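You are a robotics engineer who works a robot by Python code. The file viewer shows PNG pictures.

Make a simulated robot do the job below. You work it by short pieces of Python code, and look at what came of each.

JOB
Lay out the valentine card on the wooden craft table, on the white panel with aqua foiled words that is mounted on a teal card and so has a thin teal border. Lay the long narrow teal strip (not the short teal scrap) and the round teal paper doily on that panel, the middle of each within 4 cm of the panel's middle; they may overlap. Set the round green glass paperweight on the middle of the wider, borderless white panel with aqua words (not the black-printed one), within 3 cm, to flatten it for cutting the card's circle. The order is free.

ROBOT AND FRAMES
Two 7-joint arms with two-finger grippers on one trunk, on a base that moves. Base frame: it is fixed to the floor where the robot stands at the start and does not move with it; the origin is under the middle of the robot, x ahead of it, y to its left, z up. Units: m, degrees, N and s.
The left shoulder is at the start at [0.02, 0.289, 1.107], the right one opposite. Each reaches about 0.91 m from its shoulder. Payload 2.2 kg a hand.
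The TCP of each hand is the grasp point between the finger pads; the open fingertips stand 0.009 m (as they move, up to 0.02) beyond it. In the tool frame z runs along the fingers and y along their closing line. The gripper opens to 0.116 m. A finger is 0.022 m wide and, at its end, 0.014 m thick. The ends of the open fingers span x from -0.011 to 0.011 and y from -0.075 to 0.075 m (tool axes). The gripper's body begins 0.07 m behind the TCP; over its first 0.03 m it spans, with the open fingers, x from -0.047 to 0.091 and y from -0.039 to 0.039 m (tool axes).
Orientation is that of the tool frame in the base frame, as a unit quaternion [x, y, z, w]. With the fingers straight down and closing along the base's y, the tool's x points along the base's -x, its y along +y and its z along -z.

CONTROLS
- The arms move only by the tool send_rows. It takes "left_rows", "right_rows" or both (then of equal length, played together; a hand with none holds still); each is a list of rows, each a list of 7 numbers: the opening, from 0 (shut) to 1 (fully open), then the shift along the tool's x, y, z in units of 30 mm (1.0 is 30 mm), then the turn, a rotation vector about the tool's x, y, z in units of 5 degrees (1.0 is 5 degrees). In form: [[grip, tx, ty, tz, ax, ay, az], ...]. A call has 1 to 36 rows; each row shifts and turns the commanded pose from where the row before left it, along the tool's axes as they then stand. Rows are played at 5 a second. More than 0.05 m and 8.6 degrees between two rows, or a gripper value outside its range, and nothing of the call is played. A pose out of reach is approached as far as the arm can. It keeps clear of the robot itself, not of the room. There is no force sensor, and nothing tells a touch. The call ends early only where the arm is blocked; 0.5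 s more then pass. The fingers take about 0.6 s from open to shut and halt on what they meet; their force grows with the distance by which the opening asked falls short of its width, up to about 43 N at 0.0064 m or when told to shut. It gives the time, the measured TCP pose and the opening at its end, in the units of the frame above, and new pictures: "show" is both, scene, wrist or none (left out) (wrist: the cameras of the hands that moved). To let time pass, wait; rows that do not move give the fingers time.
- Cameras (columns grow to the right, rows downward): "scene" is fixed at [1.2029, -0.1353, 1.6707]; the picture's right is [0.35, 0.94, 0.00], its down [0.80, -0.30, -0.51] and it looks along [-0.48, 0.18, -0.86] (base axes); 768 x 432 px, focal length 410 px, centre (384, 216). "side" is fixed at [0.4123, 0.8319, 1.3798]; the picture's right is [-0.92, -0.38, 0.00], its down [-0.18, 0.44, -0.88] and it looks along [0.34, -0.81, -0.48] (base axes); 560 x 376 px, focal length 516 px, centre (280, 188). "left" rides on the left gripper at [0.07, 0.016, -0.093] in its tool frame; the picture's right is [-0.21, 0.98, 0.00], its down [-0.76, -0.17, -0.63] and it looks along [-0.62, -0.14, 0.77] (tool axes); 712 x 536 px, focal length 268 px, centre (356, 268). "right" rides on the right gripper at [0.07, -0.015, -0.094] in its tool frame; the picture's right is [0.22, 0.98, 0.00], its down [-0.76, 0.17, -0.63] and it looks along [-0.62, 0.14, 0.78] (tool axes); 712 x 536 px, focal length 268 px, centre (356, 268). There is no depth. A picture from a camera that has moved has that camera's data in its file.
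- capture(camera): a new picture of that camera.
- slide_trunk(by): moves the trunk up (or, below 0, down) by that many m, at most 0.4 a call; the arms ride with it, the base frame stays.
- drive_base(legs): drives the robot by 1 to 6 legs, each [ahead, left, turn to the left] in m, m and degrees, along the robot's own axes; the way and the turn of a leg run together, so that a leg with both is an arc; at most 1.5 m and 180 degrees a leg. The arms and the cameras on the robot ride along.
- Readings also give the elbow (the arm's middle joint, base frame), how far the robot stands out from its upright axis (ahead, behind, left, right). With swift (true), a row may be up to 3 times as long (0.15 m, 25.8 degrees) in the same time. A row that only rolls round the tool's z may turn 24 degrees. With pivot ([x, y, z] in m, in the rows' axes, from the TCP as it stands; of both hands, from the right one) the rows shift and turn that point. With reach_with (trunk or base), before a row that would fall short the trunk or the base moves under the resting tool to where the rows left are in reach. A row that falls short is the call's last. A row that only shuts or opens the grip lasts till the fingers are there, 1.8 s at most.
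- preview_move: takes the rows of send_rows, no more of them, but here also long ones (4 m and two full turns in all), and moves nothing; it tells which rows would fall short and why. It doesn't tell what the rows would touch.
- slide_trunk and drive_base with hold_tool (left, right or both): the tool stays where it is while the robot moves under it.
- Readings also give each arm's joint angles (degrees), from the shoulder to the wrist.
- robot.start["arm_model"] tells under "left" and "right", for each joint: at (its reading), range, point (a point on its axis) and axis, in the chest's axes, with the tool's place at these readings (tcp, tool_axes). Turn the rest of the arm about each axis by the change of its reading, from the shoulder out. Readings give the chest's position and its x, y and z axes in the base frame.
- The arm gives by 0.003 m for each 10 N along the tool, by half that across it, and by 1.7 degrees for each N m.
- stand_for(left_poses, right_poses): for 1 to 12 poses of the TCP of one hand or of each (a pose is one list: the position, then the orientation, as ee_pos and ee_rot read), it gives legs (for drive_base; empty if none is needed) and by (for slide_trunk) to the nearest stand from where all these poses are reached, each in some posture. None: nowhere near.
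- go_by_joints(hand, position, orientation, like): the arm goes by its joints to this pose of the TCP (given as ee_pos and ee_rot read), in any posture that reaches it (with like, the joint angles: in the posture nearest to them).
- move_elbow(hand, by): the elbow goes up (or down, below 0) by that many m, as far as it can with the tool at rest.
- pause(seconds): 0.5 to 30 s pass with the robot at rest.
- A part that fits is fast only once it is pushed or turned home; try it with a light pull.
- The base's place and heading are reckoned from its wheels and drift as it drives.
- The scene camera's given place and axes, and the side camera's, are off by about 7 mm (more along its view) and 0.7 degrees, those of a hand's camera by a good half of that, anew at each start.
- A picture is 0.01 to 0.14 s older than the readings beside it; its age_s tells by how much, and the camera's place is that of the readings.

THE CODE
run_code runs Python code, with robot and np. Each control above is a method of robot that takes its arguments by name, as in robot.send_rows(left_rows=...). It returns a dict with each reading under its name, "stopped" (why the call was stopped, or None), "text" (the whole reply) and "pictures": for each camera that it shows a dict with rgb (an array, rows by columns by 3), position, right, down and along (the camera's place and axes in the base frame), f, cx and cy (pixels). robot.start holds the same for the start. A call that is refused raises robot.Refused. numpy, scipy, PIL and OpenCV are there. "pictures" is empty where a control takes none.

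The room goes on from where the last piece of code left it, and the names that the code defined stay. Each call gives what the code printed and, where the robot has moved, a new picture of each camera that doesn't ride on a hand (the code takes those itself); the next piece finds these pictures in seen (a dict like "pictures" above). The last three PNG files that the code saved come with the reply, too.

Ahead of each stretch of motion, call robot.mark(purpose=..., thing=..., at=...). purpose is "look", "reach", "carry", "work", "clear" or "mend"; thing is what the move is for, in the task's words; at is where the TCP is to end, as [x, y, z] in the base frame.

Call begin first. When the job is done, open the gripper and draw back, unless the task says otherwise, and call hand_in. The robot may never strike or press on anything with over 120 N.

Request:
begin()

```text
The code runs in /workdir/runs/start0.
time: 0.0
left_ee_pos: [0.5542, 0.2844, 1.0717]
left_ee_rot: [0.0, 1.0, 0.0, -0.001]
left_width: 0.1147
left_joint angles: [148.9, 0.8, 1.7, 85.1, -1.8, -63.7, 1.8]
left_elbow: [0.2339, 0.2923, 1.4025]
right_ee_pos: [0.3809, -0.1245, 1.1054]
right_ee_rot: [0.0, 1.0, 0.0, 0.0]
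right_width: 0.114
right_joint angles: [169.6, 1.1, 28.2, 112.1, -6.9, -59.2, 31.2]
right_elbow: [0.1128, -0.2798, 1.4611]
trunk travel left (down, up): [-0.25, 0.24]
robot x, y, heading: [-0.0022, 0.0001, 0.2]
stands out: [0.601, 0.275, 0.36, 0.355]
chest position: [0.0041, 0.0007, 1.1055]
chest axes: [[1.0, 0.0, -0.0035], [0.0, 1.0, -0.0006], [0.0035, 0.0006, 1.0]]
at 0 s; pictures: scene, side
```

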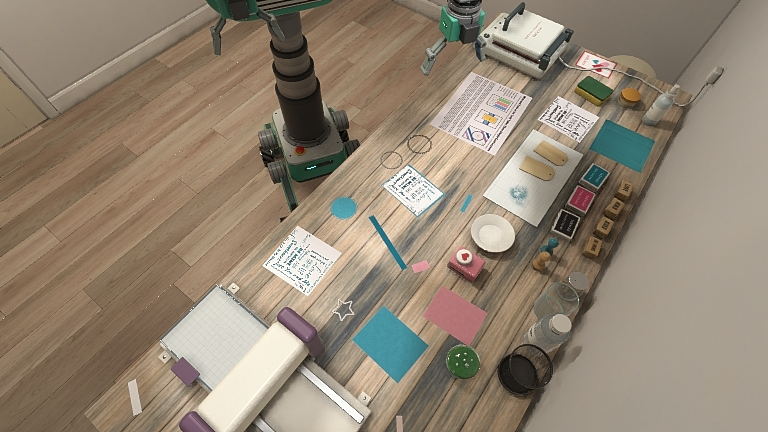

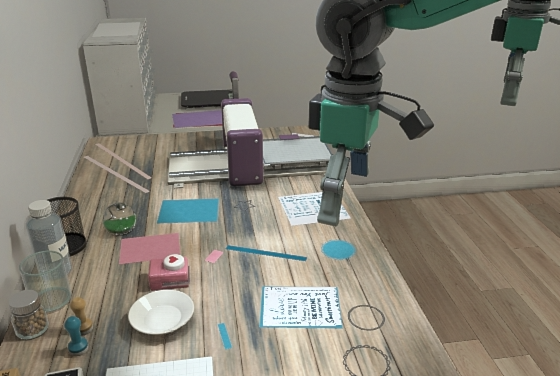

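```python
from PIL import Image
import cv2, json
S=robot.start
print(S.keys())
for k,v in S.items():
    if k not in('pictures','text'): print(k,v)
P=S['pictures']
for k,p in P.items():
    print(k,{a:b for a,b in p.items() if a!='rgb'})
def up(rgb,box,s,name):
    x0,y0,x1,y1=box
    im=cv2.resize(np.ascontiguousarray(rgb[y0:y1,x0:x1]),None,fx=s,fy=s,interpolation=cv2.INTER_CUBIC)
    Image.fromarray(im).save(name)
up(P['scene']['rgb'],(240,120,540,400),4,'a.png')
L0=robot.capture(camera='left');R0=robot.capture(camera='right')
print(L0.keys())
```

```text
dict_keys(['stopped', 'text', 'time', 'left_ee_pos', 'left_ee_rot', 'left_width', 'left_joint angles', 'left_elbow', 'right_ee_pos', 'right_ee_rot', 'right_width', 'right_joint angles', 'right_elbow', 'trunk travel left (down, up)', 'robot x, y, heading', 'stands out', 'chest position', 'chest axes', 'pictures', 'arm_model'])
stopped None
time 0.0
left_ee_pos [0.5542, 0.2844, 1.0717]
left_ee_rot [0.0, 1.0, 0.0, -0.001]
left_width 0.1147
left_joint angles [148.9, 0.8, 1.7, 85.1, -1.8, -63.7, 1.8]
left_elbow [0.2339, 0.2923, 1.4025]
right_ee_pos [0.3809, -0.1245, 1.1054]
right_ee_rot [0.0, 1.0, 0.0, 0.0]
right_width 0.114
right_joint angles [169.6, 1.1, 28.2, 112.1, -6.9, -59.2, 31.2]
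right_elbow [0.1128, -0.2798, 1.4611]
trunk travel left (down, up) [-0.25, 0.24]
robot x, y, heading [-0.0022, 0.0001, 0.2]
stands out [0.601, 0.275, 0.36, 0.355]
chest position [0.0041, 0.0007, 1.1055]
chest axes [[1.0, 0.0, -0.0035], [0.0, 1.0, -0.0006], [0.0035, 0.0006, 1.0]]
arm_model {'left': {'at': [148.93, 0.82, 1.69, 85.14, -1.76, -63.68, 1.79], 'range': [[-66.0, 170.0], [-23.0, 147.0], [-147.0, 147.0], [2.0, 144.0], [-164.0, 164.0], [-115.0, 115.0], [-172.0, 172.0]], 'point': [[0.0161, 0.2149, 0.0012], [0.0161, 0.2879, 0.0013], [0.0721, 0.2894, 0.095], [0.2297, 0.292, 0.2977], [0.34, 0.2895, 0.2787], [0.5453, 0.2831, 0.1786], [0.5456, 0.2832, 0.1236]], 'axis': [[0.0, -1.0, -0.0006], [-0.8583, -0.0003, 0.5131], [-0.513, -0.0138, -0.8583], [0.0179, 0.9995, -0.0268], [-0.8985, 0.0278, 0.438], [-0.0314, -0.9995, -0.0009], [-0.006, -0.0007, 1.0]], 'slides': [False, False, False, False, False, False, False], 'tcp': [0.5465, 0.2833, -0.029], 'tool_axes': [[-1.0, 0.0001, -0.006], [0.0001, 1.0, 0.0007], [0.006, 0.0007, -1.0]]}, 'right': {'at': [169.58, 1.11, 28.22, 112.12, -6.91, -59.23, 31.16], 'range': [[-66.0, 170.0], [-23.0, 147.0], [-147.0, 147.0], [2.0, 144.0], [-164.0, 164.0], [-115.0, 115.0], [-172.0, 172.0]], 'point': [[0.0161, -0.2163, 0.001], [0.0161, -0.2893, 0.0009], [0.0355, -0.2915, 0.1084], [0.1078, -0.2818, 0.3545], [0.2025, -0.2289, 0.3268], [0.3712, -0.1271, 0.211], [0.3715, -0.127, 0.156]], 'axis': [[0.0, -1.0, -0.0006], [0.9841, 0.0001, -0.1774], [0.1773, -0.02, 0.9839], [-0.4623, 0.8809, 0.1012], [0.7381, 0.4455, -0.5067], [0.5181, -0.8553, 0.0026], [0.0062, 0.0007, -1.0]], 'slides': [False, False, False, False, False, False, False], 'tcp': [0.3725, -0.1269, 0.0034], 'tool_axes': [[-1.0, -0.0007, -0.0062], [-0.0007, 1.0, 0.0007], [0.0062, 0.0007, -1.0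]]}}
scene {'position': array([ 1.2029, -0.1353,  1.6707]), 'right': array([0.3504, 0.9366, 0.    ]), 'down': array([ 0.8045, -0.301 , -0.512 ]), 'along': array([-0.4796,  0.1794, -0.859 ]), 'f': 409.7, 'cx': 384.0, 'cy': 216.0, 'age_s': 0.038}
right {'position': array([ 0.3128, -0.1414,  1.1989]), 'right': array([-2.152e-01,  9.765e-01, -3.000e-04]), 'down': array([0.7556, 0.1667, 0.6334]), 'along': array([ 0.6186,  0.1361, -0.7738]), 'f': 268.0, 'cx': 356.0, 'cy': 268.0, 'age_s': 0.045}
left {'position': array([0.484 , 0.3   , 1.1676]), 'right': array([ 0.2141,  0.9768, -0.0019]), 'down': array([ 0.7579, -0.1649,  0.6311]), 'along': array([ 0.6162, -0.1365, -0.7757]), 'f': 268.0, 'cx': 356.0, 'cy': 268.0, 'age_s': 0.035}
side {'position': array([0.4123, 0.8319, 1.3798]), 'right': array([-0.9244, -0.3813,  0.    ]), 'down': array([-0.1818,  0.4407, -0.8791]), 'along': array([ 0.3352, -0.8126, -0.4767]), 'f': 516.5, 'cx': 280.0, 'cy': 188.0, 'age_s': 0.068}
dict_keys(['stopped', 'text', 'taken', 'pictures'])
at 0 s; pictures: a.png
```

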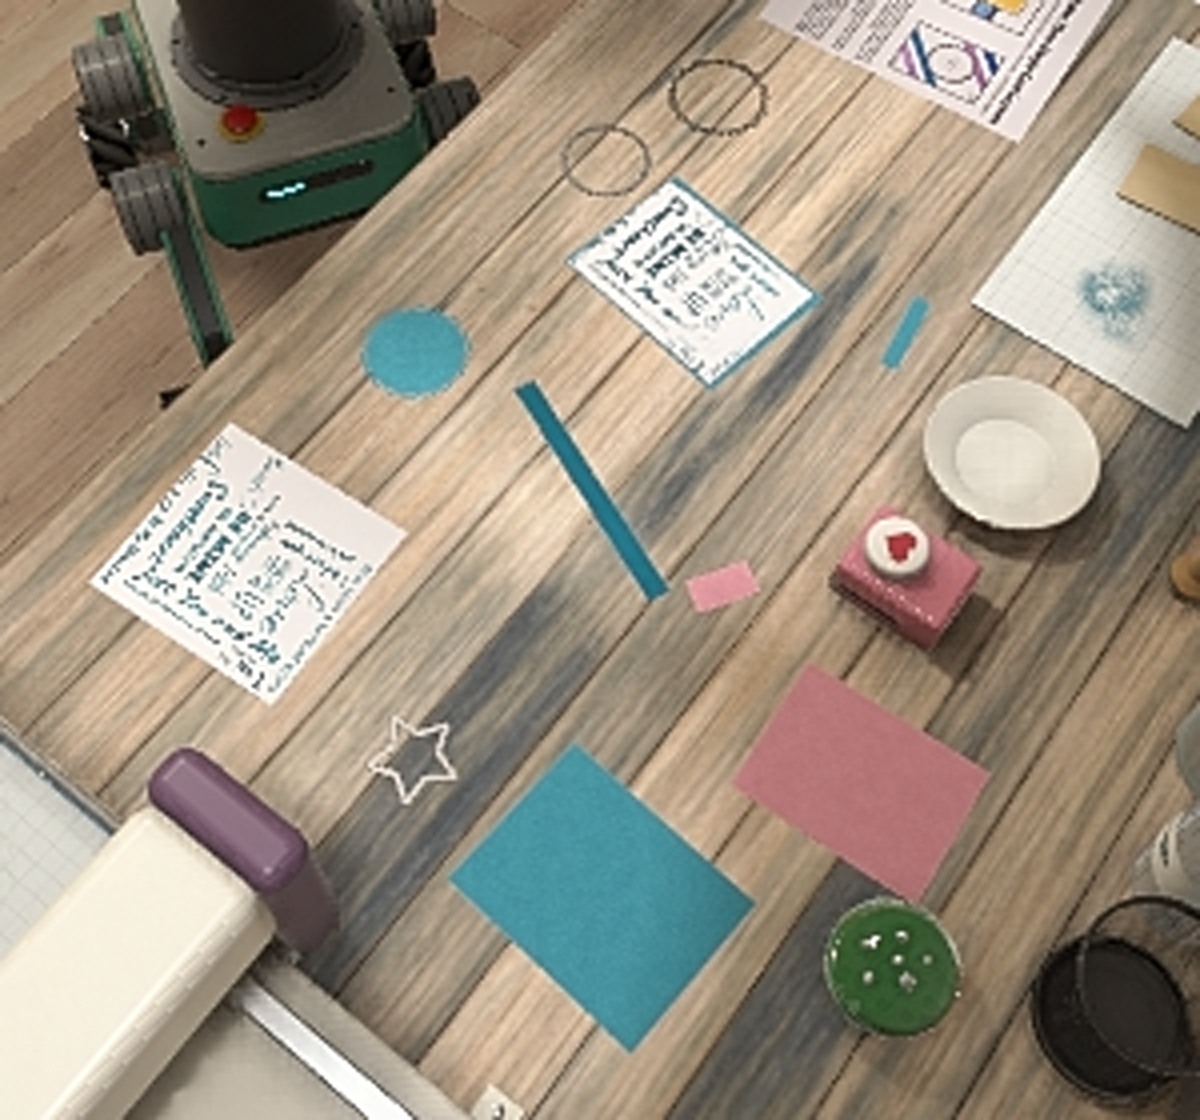

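```python
up(L0['pictures']['left']['rgb'],(0,0,712,536),2,'a.png')
up(R0['pictures']['right']['rgb'],(0,0,712,536),2,'b.png')
up(P['side']['rgb'],(80,170,400,376),4,'c.png')
```

```text
at 0 s; pictures: a.png, b.png, c.png
```

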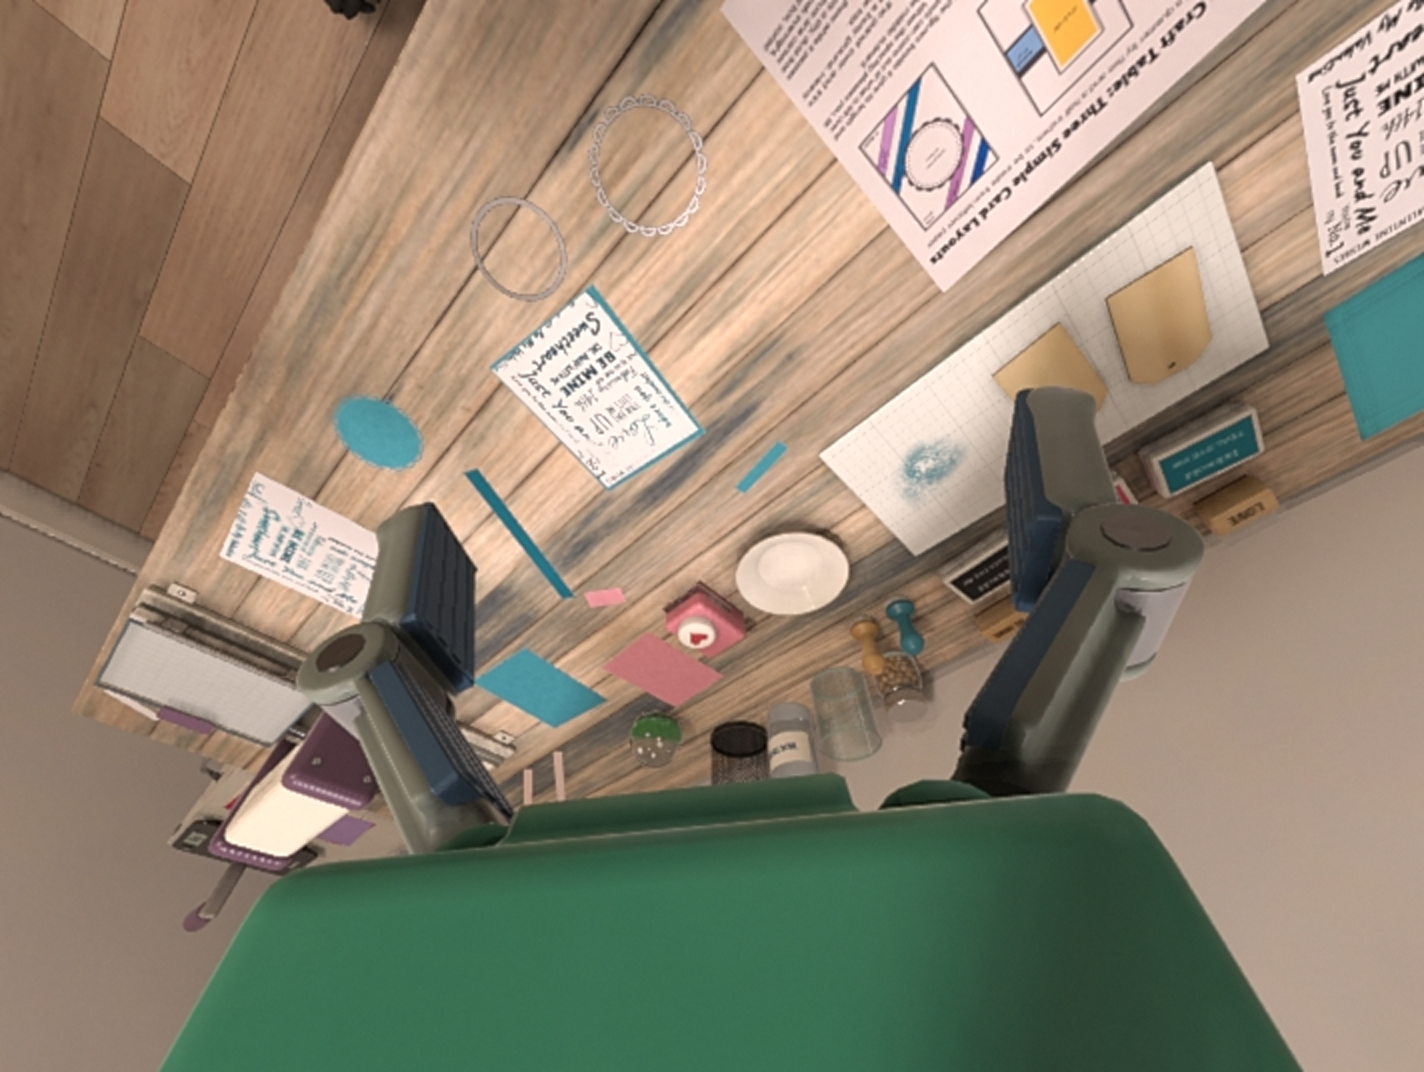

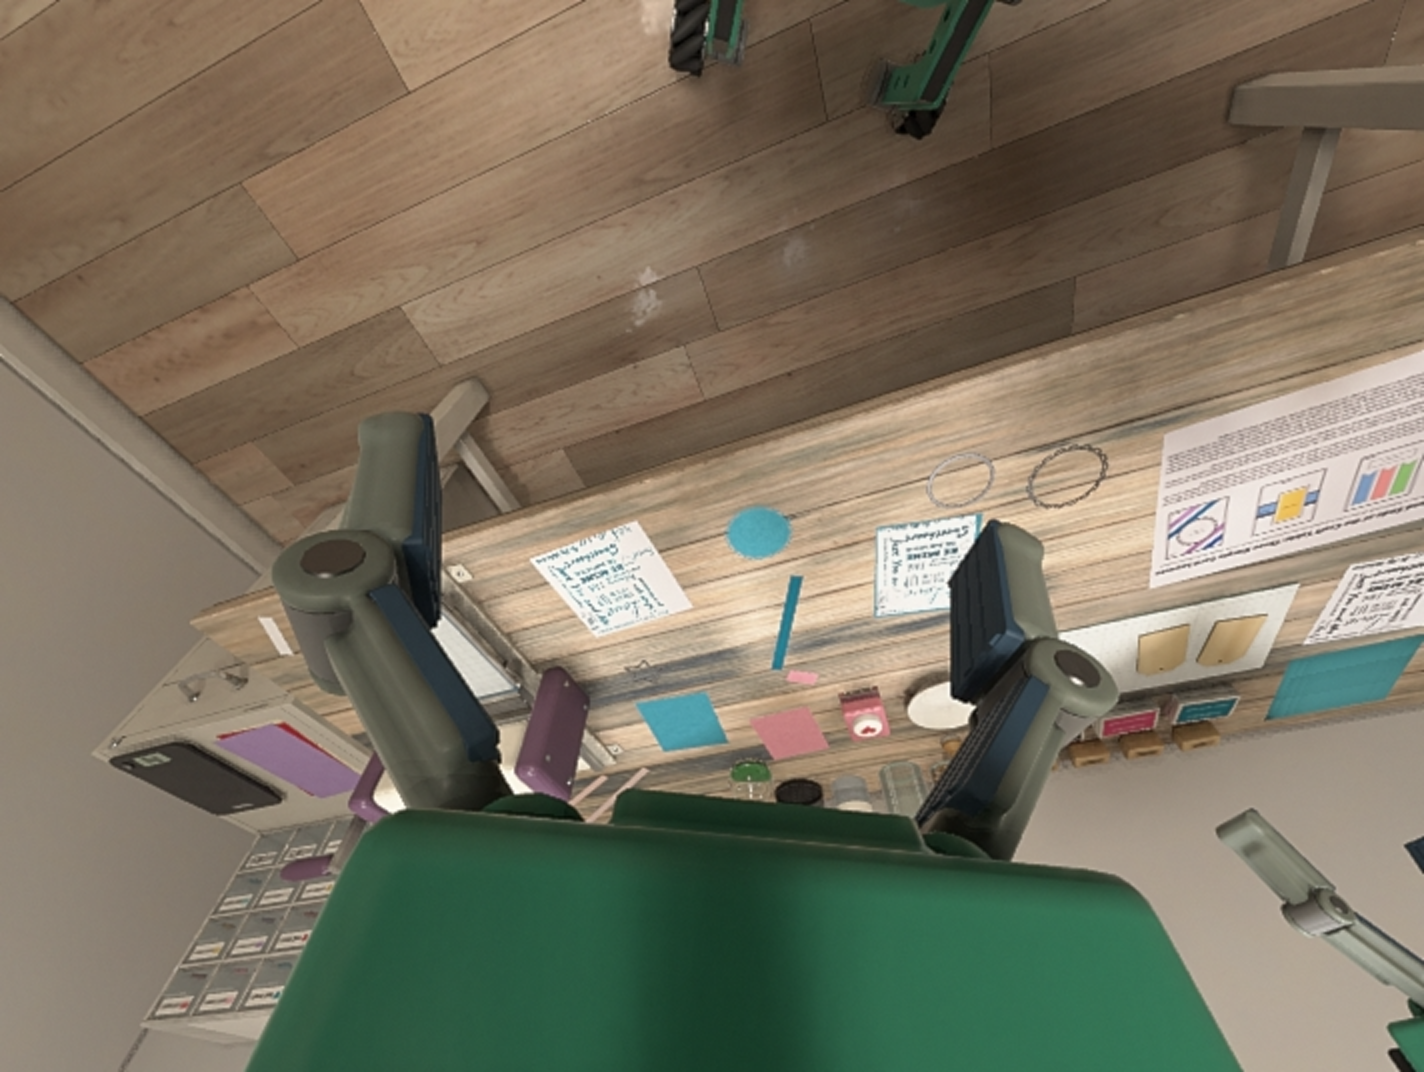

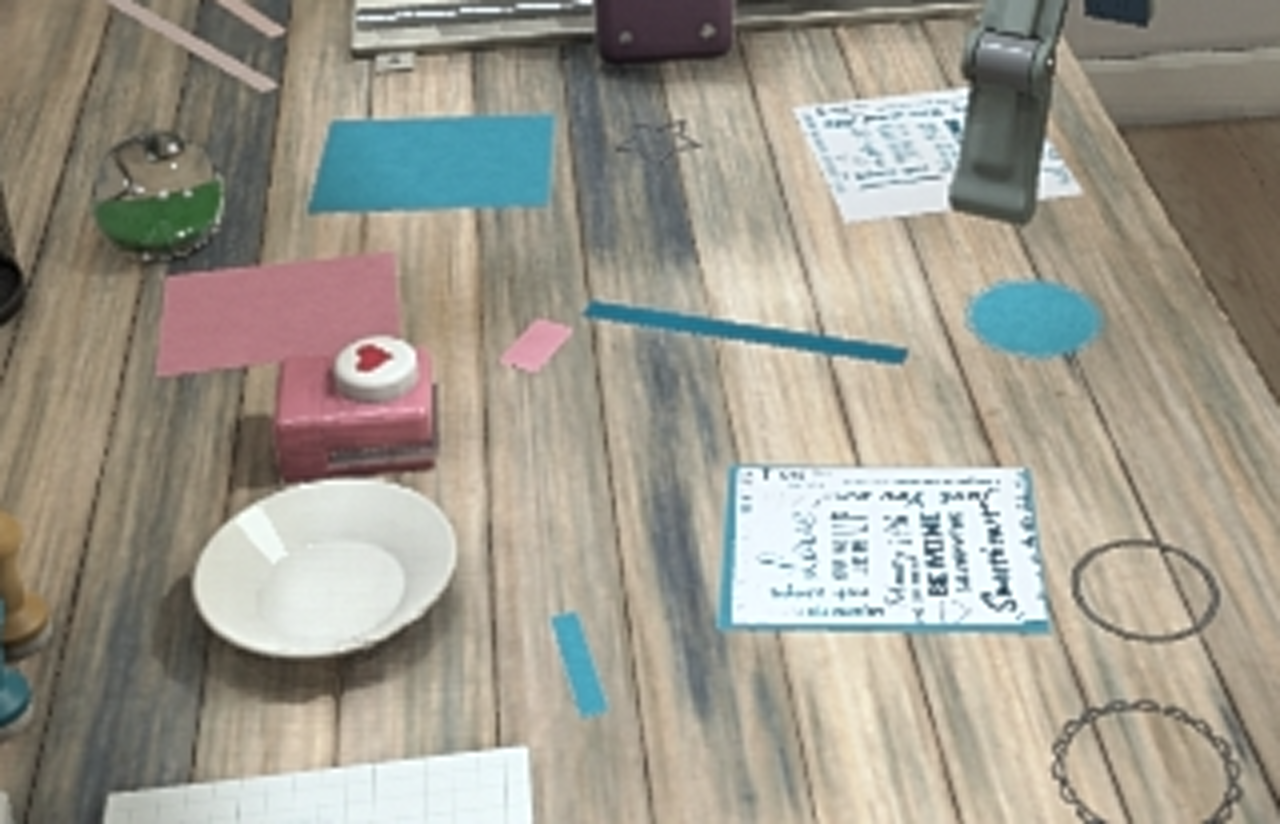

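```python
from scipy.spatial.transform import Rotation as Rot
from scipy.optimize import least_squares
cams={'scene':P['scene'],'side':P['side'],'left':L0['pictures']['left'],'right':R0['pictures']['right']}
def sc(x,y): return (240+x/4,120+y/4)
def sd(x,y): return (80+x/4,170+y/4)
def h(x,y): return (x/2,y/2)
obs={
'A':dict(scene=sc(676,177),left=h(592,285),right=h(982,514),side=sd(1052,634)),
'B':dict(scene=sc(824,297),left=h(706,433),side=sd(718,630)),
'C':dict(scene=sc(711,388),left=h(609,490),right=h(874,616),side=sd(730,464)),
'D':dict(scene=sc(566,261),left=h(491,364),right=h(876,527),side=sd(1030,467)),
'E':dict(scene=sc(231,423),left=h(256,472),right=h(637,521),side=sd(1082,195)),
'F':dict(scene=sc(407,535),right=h(692,608),side=sd(845,222)),
'G':dict(scene=sc(272,705),right=h(598,637),side=sd(794,108)),
'H':dict(scene=sc(90,581),right=h(530,558),left=h(220,556)),
's1':dict(scene=sc(525,385),left=h(472,472),right=h(796,576),side=sd(907,356)),
's2':dict(scene=sc(659,597),left=h(567,596),right=h(777,669),side=sd(588,310)),
'doily':dict(scene=sc(415,352),left=h(378,432),right=h(758,532),side=sd(1035,318)),
't1':dict(scene=sc(576,743),left=h(526,648),right=h(707,692),side=sd(551,207)),
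't2':dict(scene=sc(755,904),left=h(607,699),right=h(728,742),side=sd(309,213)),
't3':dict(scene=sc(631,1053),left=h(556,728),right=h(663,752),side=sd(331,120)),
't4':dict(scene=sc(449,877),left=h(475,680),right=h(636,702),side=sd(555,114)),
'p1':dict(scene=sc(811,664),left=h(650,632),right=h(807,707)),
'p2':dict(scene=sc(991,773),left=h(722,677),right=h(829,747),side=sd(157,376)),
'p4':dict(scene=sc(734,785),left=h(603,666),right=h(751,716),side=sd(394,252)),
'scrap':dict(scene=sc(906,333),left=h(762,467),side=sd(580,665)),
'r1':dict(scene=sc(606,160),left=h(519,248),right=h(961,480),side=sd(1146,590)),
'r2':dict(scene=sc(718,96),left=h(648,165),right=h(1068,476)),
'm1':dict(scene=sc(973,301),left=h(820,455),side=sd(528,747)),
'm2':dict(scene=sc(1188,427),left=h(917,556),side=sd(106,794)),
'i1':dict(scene=sc(1018,142),left=h(945,292),right=h(1149,588)),
'i2':dict(scene=sc(759,17),left=h(721,8),right=h(1164,433)),
}
def Rm(c): return np.array([c['right'],c['down'],c['along']]).T
def proj(c,X):
    q=(np.asarray(X)-c['position'])@Rm(c)
    return np.stack([c['cx']+c['f']*q[...,0]/q[...,2],c['cy']+c['f']*q[...,1]/q[...,2]],-1)
def ray(c,uv):
    d=Rm(c)@np.array([(uv[0]-c['cx'])/c['f'],(uv[1]-c['cy'])/c['f'],1]);return d/np.linalg.norm(d)
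def onz(c,uv,z):
    d=ray(c,uv);return c['position']+d*(z-c['position'][2])/d[2]
def adj(c,p):
    R=Rot.from_rotvec(p[3:6]).as_matrix()@Rm(c)
    o=dict(c);o['position']=c['position']+p[:3];o['right'],o['down'],o['along']=R.T
    return o
names=list(obs);cn=list(cams)
def res(x):
    cs={k:adj(cams[k],x[6*i:6*i+6]) for i,k in enumerate(cn)}
    z=x[24];r=[]
    for j,n in enumerate(names):
        X=np.r_[x[25+2*j:27+2*j],z]
        for k,uv in obs[n].items(): r+=list((proj(cs[k],X)-uv)/0.5)
    for i,k in enumerate(cn):
        s=1 if k in('scene','side') else .55
        r+=list(x[6*i:6*i+3]/(0.005*s))+list(x[6*i+3:6*i+6]/(np.radians(.45)*s))
    return np.array(r)
x0=np.r_[np.zeros(24),0.8,np.concatenate([onz(cams['scene'],obs[n]['scene'],.8)[:2] for n in names])]
o=least_squares(res,x0)
x=o.x;cov=np.linalg.inv(o.jac.T@o.jac)
print('z',x[24],np.sqrt(cov[24,24]),'rms',np.sqrt(np.mean(o.fun**2)))
for i,k in enumerate(cn): print(k,x[6*i:6*i+3].round(4),np.degrees(x[6*i+3:6*i+6]).round(2))
W={n:np.r_[x[25+2*j:27+2*j],x[24]] for j,n in enumerate(names)}
for j,n in enumerate(names): print(n,W[n].round(4),np.sqrt(np.diag(cov)[25+2*j:27+2*j]).round(4))
C={k:adj(cams[k],x[6*i:6*i+6]) for i,k in enumerate(cn)}
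ZT=x[24]
```

```text
z 0.7664828841110141 0.0027950169034940482 rms 0.7575669579217315
scene [ 0.0012  0.0056 -0.0005] [ 0.38  0.04 -0.41]
side [0.0005 0.0005 0.0008] [-0.2   0.19  0.52]
left [ 0.0032 -0.0027 -0.0028] [-0.05  0.01  0.29]
right [-0.0037  0.0008  0.0027] [-0.03  0.31 -0.25]
A [0.5667 0.1943 0.7665] [0.0019 0.0019]
B [0.6948 0.2472 0.7665] [0.0021 0.002 ]
C [0.7334 0.1489 0.7665] [0.0022 0.002 ]
D [0.6054 0.0976 0.7665] [0.002  0.0019]
E [ 0.6501 -0.1458  0.7665] [0.0022 0.0023]
F [ 0.7633 -0.0659  0.7665] [0.0024 0.0023]
G [ 0.8387 -0.1708  0.7665] [0.0026 0.0025]
H [ 0.726  -0.2523  0.7665] [0.0025 0.0027]
s1 [0.6892 0.0378 0.7665] [0.0021 0.002 ]
s2 [0.8537 0.0628 0.7665] [0.0025 0.0022]
doily [ 0.6386 -0.0199  0.7665] [0.0021 0.0021]
t1 [ 0.9212 -0.016   0.7665] [0.0027 0.0023]
t2 [1.0397 0.0422 0.7665] [0.003  0.0024]
t3 [ 1.0869 -0.0486  0.7665] [0.0032 0.0025]
t4 [ 0.9675 -0.1066  0.7665] [0.0029 0.0025]
p1 [0.9263 0.1301 0.7665] [0.0027 0.0022]
p2 [1.0216 0.1963 0.7665] [0.0029 0.0023]
p4 [0.974  0.0589 0.7665] [0.0028 0.0023]
scrap [0.7379 0.2873 0.7665] [0.0022 0.0021]
r1 [0.5353 0.1542 0.7665] [0.0019 0.0019]
r2 [0.5091 0.2514 0.7665] [0.0019 0.002 ]
m1 [0.7349 0.3367 0.7665] [0.0022 0.0022]
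m2 [0.8694 0.42   0.7665] [0.0026 0.0024]
i1 [0.6228 0.4336 0.7665] [0.0021 0.0024]
i2 [0.4508 0.3089 0.7665] [0.0019 0.002 ]
at 0 s; pictures: none, as the robot has not moved
```

```python
def topview(c,xr,yr,z,res=0.0005):
    xs=np.arange(xr[1],xr[0],-res);ys=np.arange(yr[1],yr[0],-res)
    X,Y=np.meshgrid(xs,ys,indexing='ij')
    uv=proj(c,np.stack([X,Y,np.full_like(X,z)],-1))-0.5
    return cv2.remap(np.ascontiguousarray(c['rgb']),uv[...,0].astype('f4'),uv[...,1].astype('f4'),cv2.INTER_CUBIC)
def grid(im,xr,yr,res,step=0.05):
    im=im.copy()
    for xx in np.arange(np.ceil(xr[0]/step)*step,xr[1],step):
        r=int(round((xr[1]-xx)/res));cv2.line(im,(0,r),(12,r),(255,255,0),1);cv2.putText(im,'%.2f'%xx,(14,r+4),0,.4,(255,255,0))
    for yy in np.arange(np.ceil(yr[0]/step)*step,yr[1],step):
        r=int(round((yr[1]-yy)/res));cv2.line(im,(r,0),(r,12),(255,255,0),1);cv2.putText(im,'%.2f'%yy,(r-15,24),0,.4,(255,255,0))
    return im
xr=(0.35,1.3);yr=(-0.5,0.5)
Image.fromarray(grid(topview(C['scene'],xr,yr,ZT,0.0008),xr,yr,0.0008)).save('a.png')
def crop(c,X,half,s):
    u,v=proj(c,X);u=int(u);v=int(v)
    r=c['rgb'][max(0,v-half):v+half,max(0,u-half):u+half]
    print((u-half,v-half),s)
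    return cv2.resize(np.ascontiguousarray(r),None,fx=s,fy=s,interpolation=cv2.INTER_CUBIC)
pw=onz(C['scene'],(463,362),ZT+.03);print(pw)
Image.fromarray(np.hstack([crop(C[k],pw,25,8) for k in cn])).save('b.png')
Image.fromarray(np.vstack([np.hstack([crop(C[k],X,25,8) for k in cn]) for X in (W['doily'],W['s1'])])).save('c.png')
```

```text
[1.09971731 0.08931811 0.79648288]
(437, 336) 8
(94, 190) 8
(302, 346) 8
(349, 366) 8
(318, 182) 8
(314, 224) 8
(163, 191) 8
(354, 241) 8
(346, 191) 8
(281, 234) 8
(210, 210) 8
(373, 262) 8
at 0 s; pictures: a.png, b.png, c.png
```

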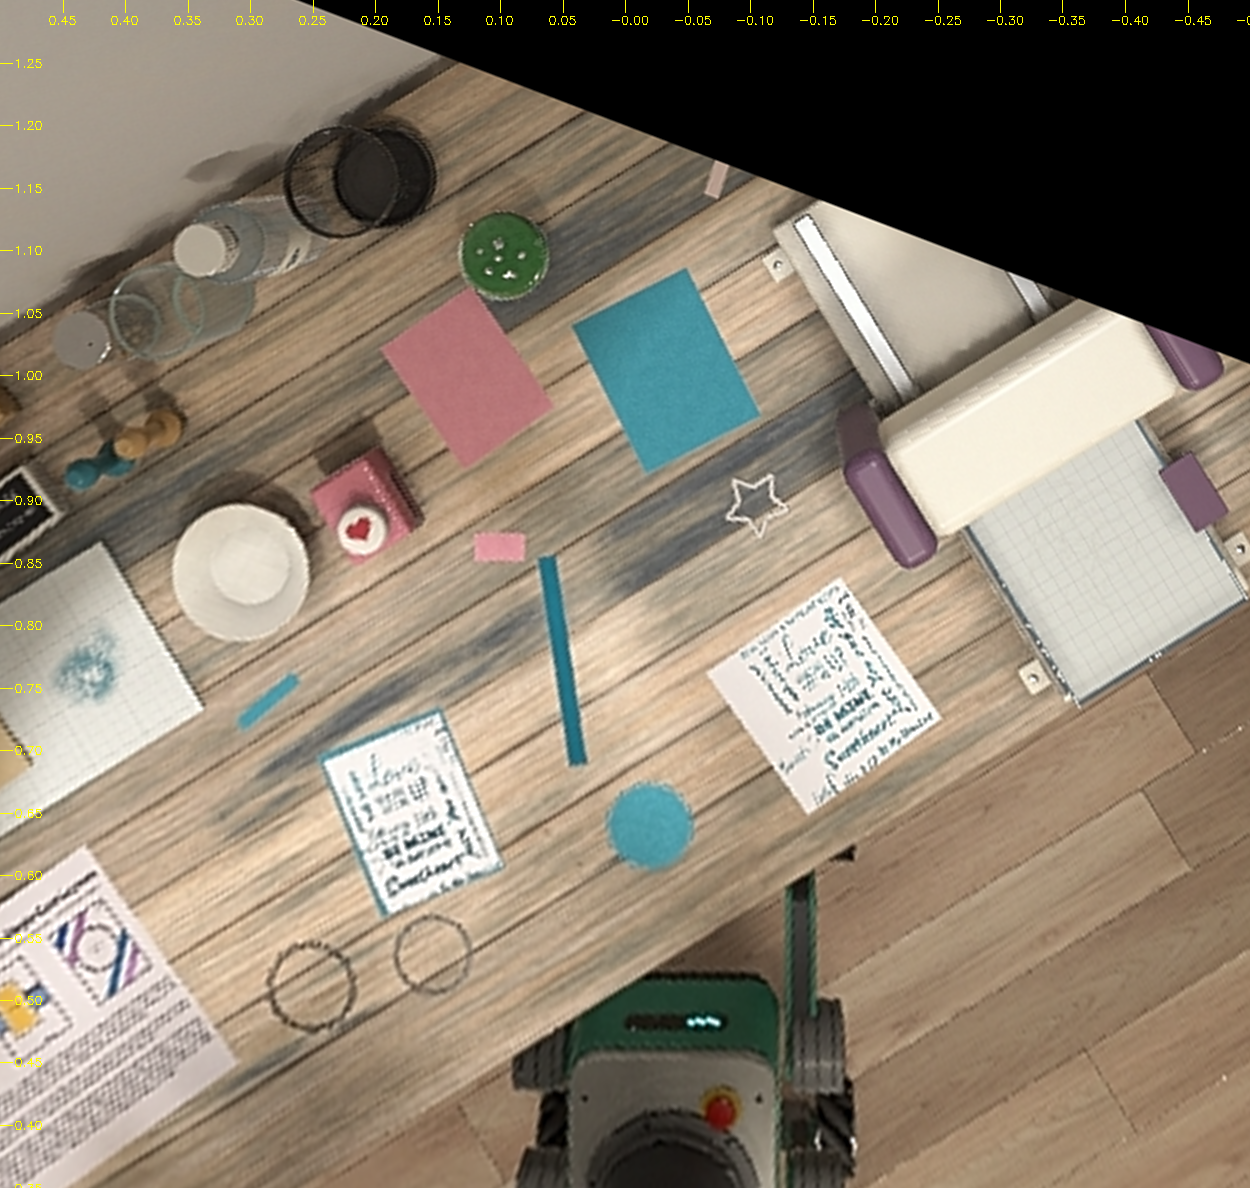

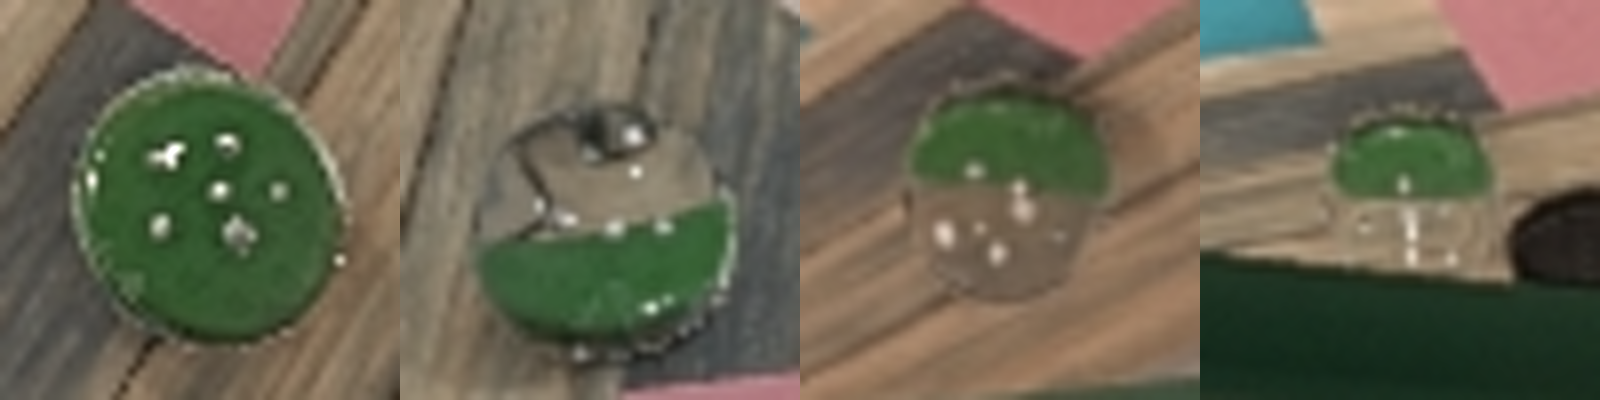

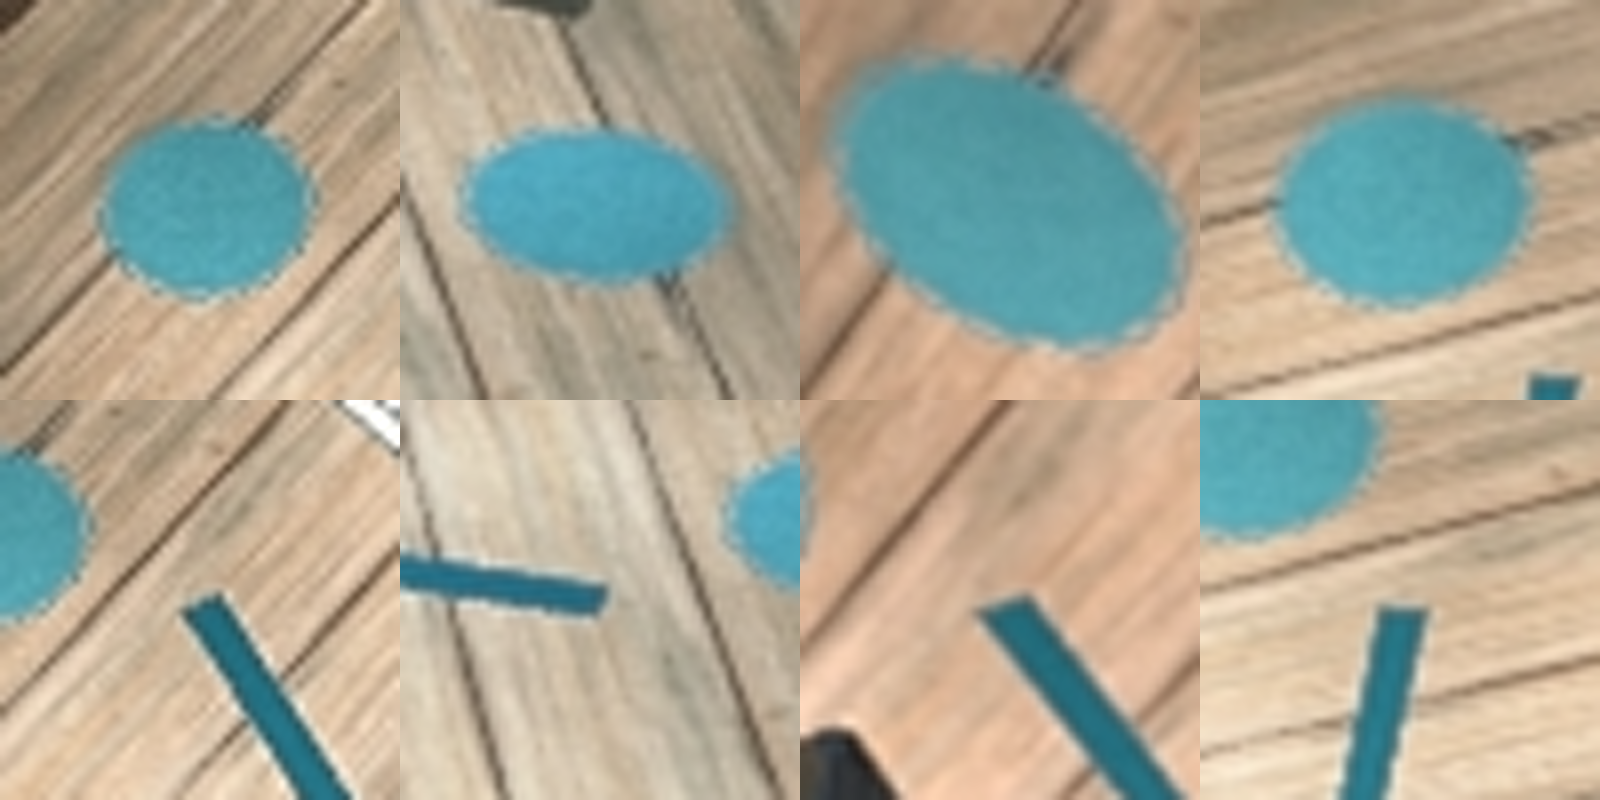

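```python
cr=C['right']
for nme,uv,z in [('footR tip',(470,385),.04),('footR2',(440,440),.04),('barR0',(468,450),.04),('barR1',(515,510),.04),('footL tip',(1235,100),.04),('footL2',(1420,100),.04),('barL0',(1320,130),.04),('barL1',(1290,260),.04),('wheelR',(690,70),.03),('wheelL',(915,132),.03),('edge1',(445,532),ZT),('edge2',(1420,236),ZT),('edge3',(195,612),ZT)]:
    print(nme,onz(cr,h(*uv),z).round(3))
for uv in [(430,0),(75,708)]: print(onz(C['left'],h(*uv),ZT).round(3))
def tri(lst):
    A=np.zeros((3,3));b=np.zeros(3)
    for c,uv in lst:
        d=ray(c,uv);M=np.eye(3)-np.outer(d,d);A+=M;b+=M@c['position']
    X=np.linalg.solve(A,b);return X,[np.round(proj(c,X)-uv,2) for c,uv in lst]
print(tri([(C['scene'],(437+210/8,336+207/8)),(C['side'],(94+205/8,190+228/8)),(C['left'],(302+208/8,346+195/8))]))
X=tri([(C['scene'],(437+210/8,336+207/8)),(C['side'],(94+205/8,190+228/8))])[0]
for k,wpx in(('scene',265/8),('side',258/8),('left',205/8)):
    q=(X-C[k]['position'])@Rm(C[k]);print(k,wpx*q[2]/C[k]['f'])
up(P['scene']['rgb'],(180,0,500,230),4,'a.png')
up(P['side']['rgb'],(280,0,560,240),4,'b.png')
```

```text
footR tip [ 0.913 -0.572  0.04 ]
footR2 [ 1.074 -0.652  0.04 ]
barR0 [ 1.088 -0.588  0.04 ]
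barR1 [ 1.252 -0.477  0.04 ]
footL tip [0.121 0.719 0.04 ]
footL2 [0.055 1.023 0.04 ]
barL0 [0.124 0.895 0.04 ]
barL1 [0.305 1.023 0.04 ]
wheelR [ 0.276 -0.184  0.03 ]
wheelL [0.274 0.215 0.03 ]
edge1 [ 0.706 -0.338  0.766]
edge2 [0.275 0.373 0.766]
edge3 [ 0.894 -0.638  0.766]
[0.416 0.159 0.766]
[ 0.915 -0.645  0.766]
(array([1.09955661, 0.09123758, 0.79306933]), [array([0.25, 0.02]), array([-0.11, -0.71]), array([ 0.03, -0.7 ])])
scene 0.06835623890506477
side 0.06962392699251443
left 0.0664293423948948
at 0 s; pictures: a.png, b.png
```

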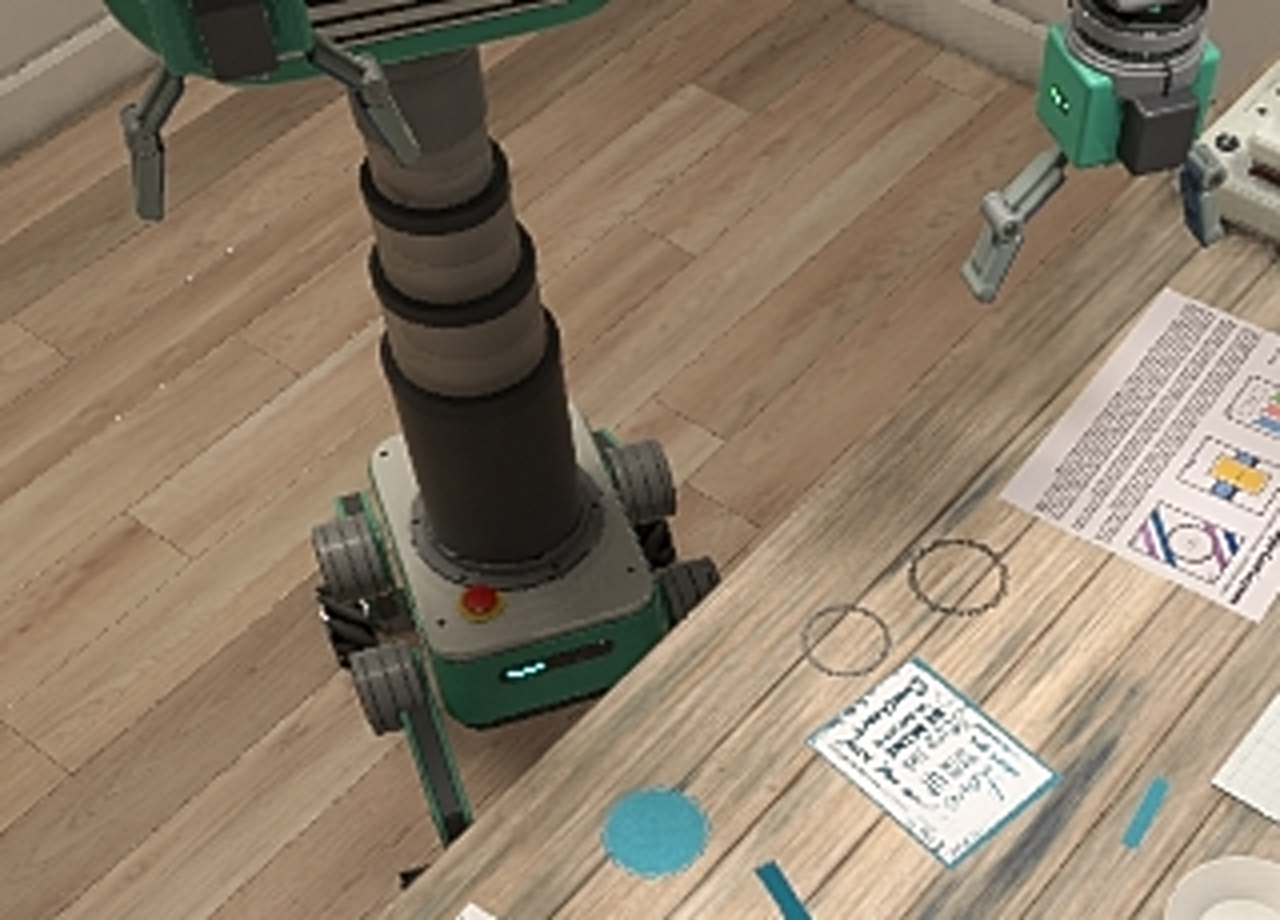

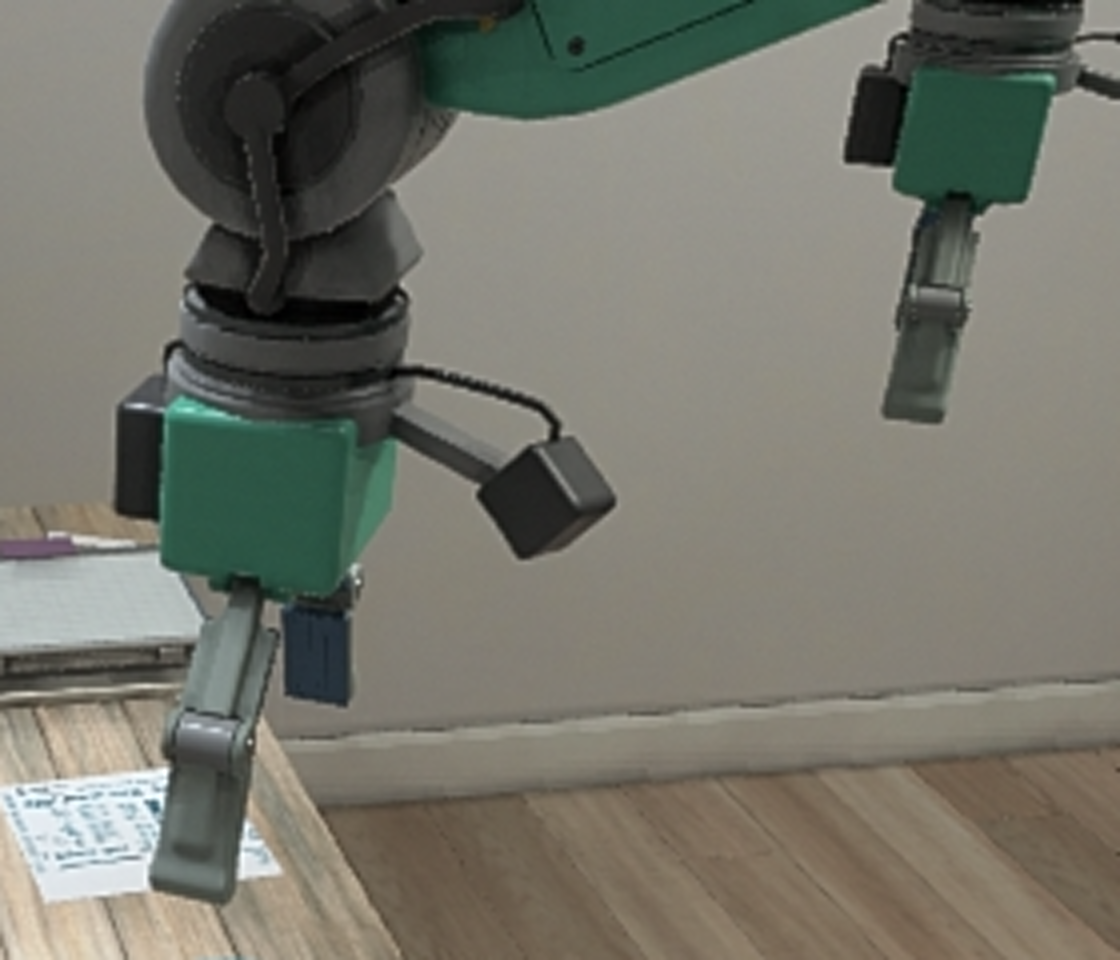

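```python
up(R0['pictures']['right']['rgb'],(120,190,280,410),5,'a.png')
up(R0['pictures']['right']['rgb'],(440,240,600,440),5,'b.png')
AM=S['arm_model']
def fk(hand,q):
    m=AM[hand];R=np.eye(3);t=np.zeros(3);pts=[]
    for i in range(7):
        a=np.array(m['axis'][i]);a/=np.linalg.norm(a);p=np.array(m['point'][i])
        pts.append(R@p+t)
        Ri=Rot.from_rotvec(a*np.radians(q[i]-m['at'][i])).as_matrix()
        t=R@(p-Ri@p)+t;R=R@Ri
    return R@np.array(m['tcp'])+t,R@np.array(m['tool_axes']).T,pts
def ik(hand,p,R,q0):
    rg=np.array(AM[hand]['range'])
    def f(q):
        a,b,_=fk(hand,q)
        return np.r_[(a-p)*1000,Rot.from_matrix(b@R.T).as_rotvec()*300,(q-q0)*0.003]
    o=least_squares(f,np.clip(q0,rg[:,0]+1.1,rg[:,1]-1.1),bounds=(rg[:,0]+1,rg[:,1]-1))
    return o.x,np.linalg.norm(o.fun[:6])
RD=np.diag([-1.,1,-1])
def ori(yaw,tilt=0):
    # yaw of the hand about z; tilt>0: fingers lean forward (away from robot)
    return (Rot.from_euler('z',yaw,degrees=True)*Rot.from_euler('y',-tilt,degrees=True)).as_matrix()@RD
PB=(W['A']+W['B']+W['C']+W['D'])/4;PW2=(W['E']+W['F']+W['G']+W['H'])/4;ST=(W['s1']+W['s2'])/2;DO=W['doily'];PWT=np.array([1.0996,0.0912,ZT])
print(PB,PW2,ST,DO)
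sy=np.degrees(np.arctan2(*(W['s2']-W['s1'])[[1,0]]));py=np.degrees(np.arctan2(*(W['B']-W['A']+W['C']-W['D'])[[1,0]]));print(sy,py)
def test(bx,by,hd,cz=1.1055):
    Rb=Rot.from_euler('z',hd,degrees=True).as_matrix();c=np.array([bx,by,cz]);q=np.array(AM['right']['at'])
    for n,p,R in [('strip',ST+[0,0,.02],ori(sy)),('panel',PB+[0,0,.02],ori(py)),('doily',DO+[0,0,.02],ori(25)),('panel',PB+[0,0,.02],ori(25)),('pw',PWT+[0,0,.03],ori(28,20)),('pwup',PWT+[0,0,.09],ori(28,20)),('panel2',PW2+[0,0,.03],ori(10,20))]:
        q,e=ik('right',Rb.T@(p-c),Rb.T@R,q)
        print(n,q.round(0),round(e,2),(Rb@fk('right',q)[2][3]+c).round(2))
test(.312,-.037,30);print();test(.28,.02,30)
```

```text
[0.65005473 0.17200593 0.76648288] [ 0.74453718 -0.1586773   0.76648288] [0.77145322 0.05030875 0.76648288] [ 0.63863294 -0.01988698  0.76648288]
8.653692390282455 22.12714437892529
strip [128. -13.  11. 108.  -3. -19.  42.] 0.0 [ 0.68 -0.05  1.3 ]
panel [126. -22.  31. 100. -29. -27.  70.] 0.0 [ 0.64 -0.01  1.28]
doily [136. -21.  19. 135. -33.   2.  65.] 0.0 [ 0.62 -0.03  1.33]
panel [126. -22.  31. 100. -29. -27.  67.] 0.0 [ 0.64 -0.01  1.28]
pw [100.   9.  25.  46. -38. -40.  20.] 0.0 [ 0.8  -0.14  1.14]
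pwup [107.  10.  25.  50. -38. -43.  20.] 0.0 [ 0.8  -0.14  1.18]
panel2 [  42.   66.  114.  143. -135.  -94.   92.] 21.92 [ 0.74 -0.49  0.99]

strip [128.  -6.   7. 112.  -7. -17.  37.] 0.0 [ 0.68 -0.04  1.31]
panel [130. -22.  22. 108. -12. -19.  50.] 0.0 [0.6  0.04 1.3 ]
doily [134. -13.  10. 139. -20.   6.  41.] 0.0 [ 0.63 -0.01  1.33]
panel [130. -22.  23. 108. -12. -19.  47.] 0.0 [0.6  0.04 1.3 ]
pw [101.  11.  15.  45. -22. -38.   7.] 0.0 [ 0.78 -0.1   1.15]
pwup [108.  11.  14.  49. -23. -41.   7.] 0.0 [ 0.77 -0.1   1.19]
panel2 [119. -22. -30. 143. -40.  46.  64.] 13.59 [0.65 0.04 1.25]
at 0 s; pictures: a.png, b.png
```

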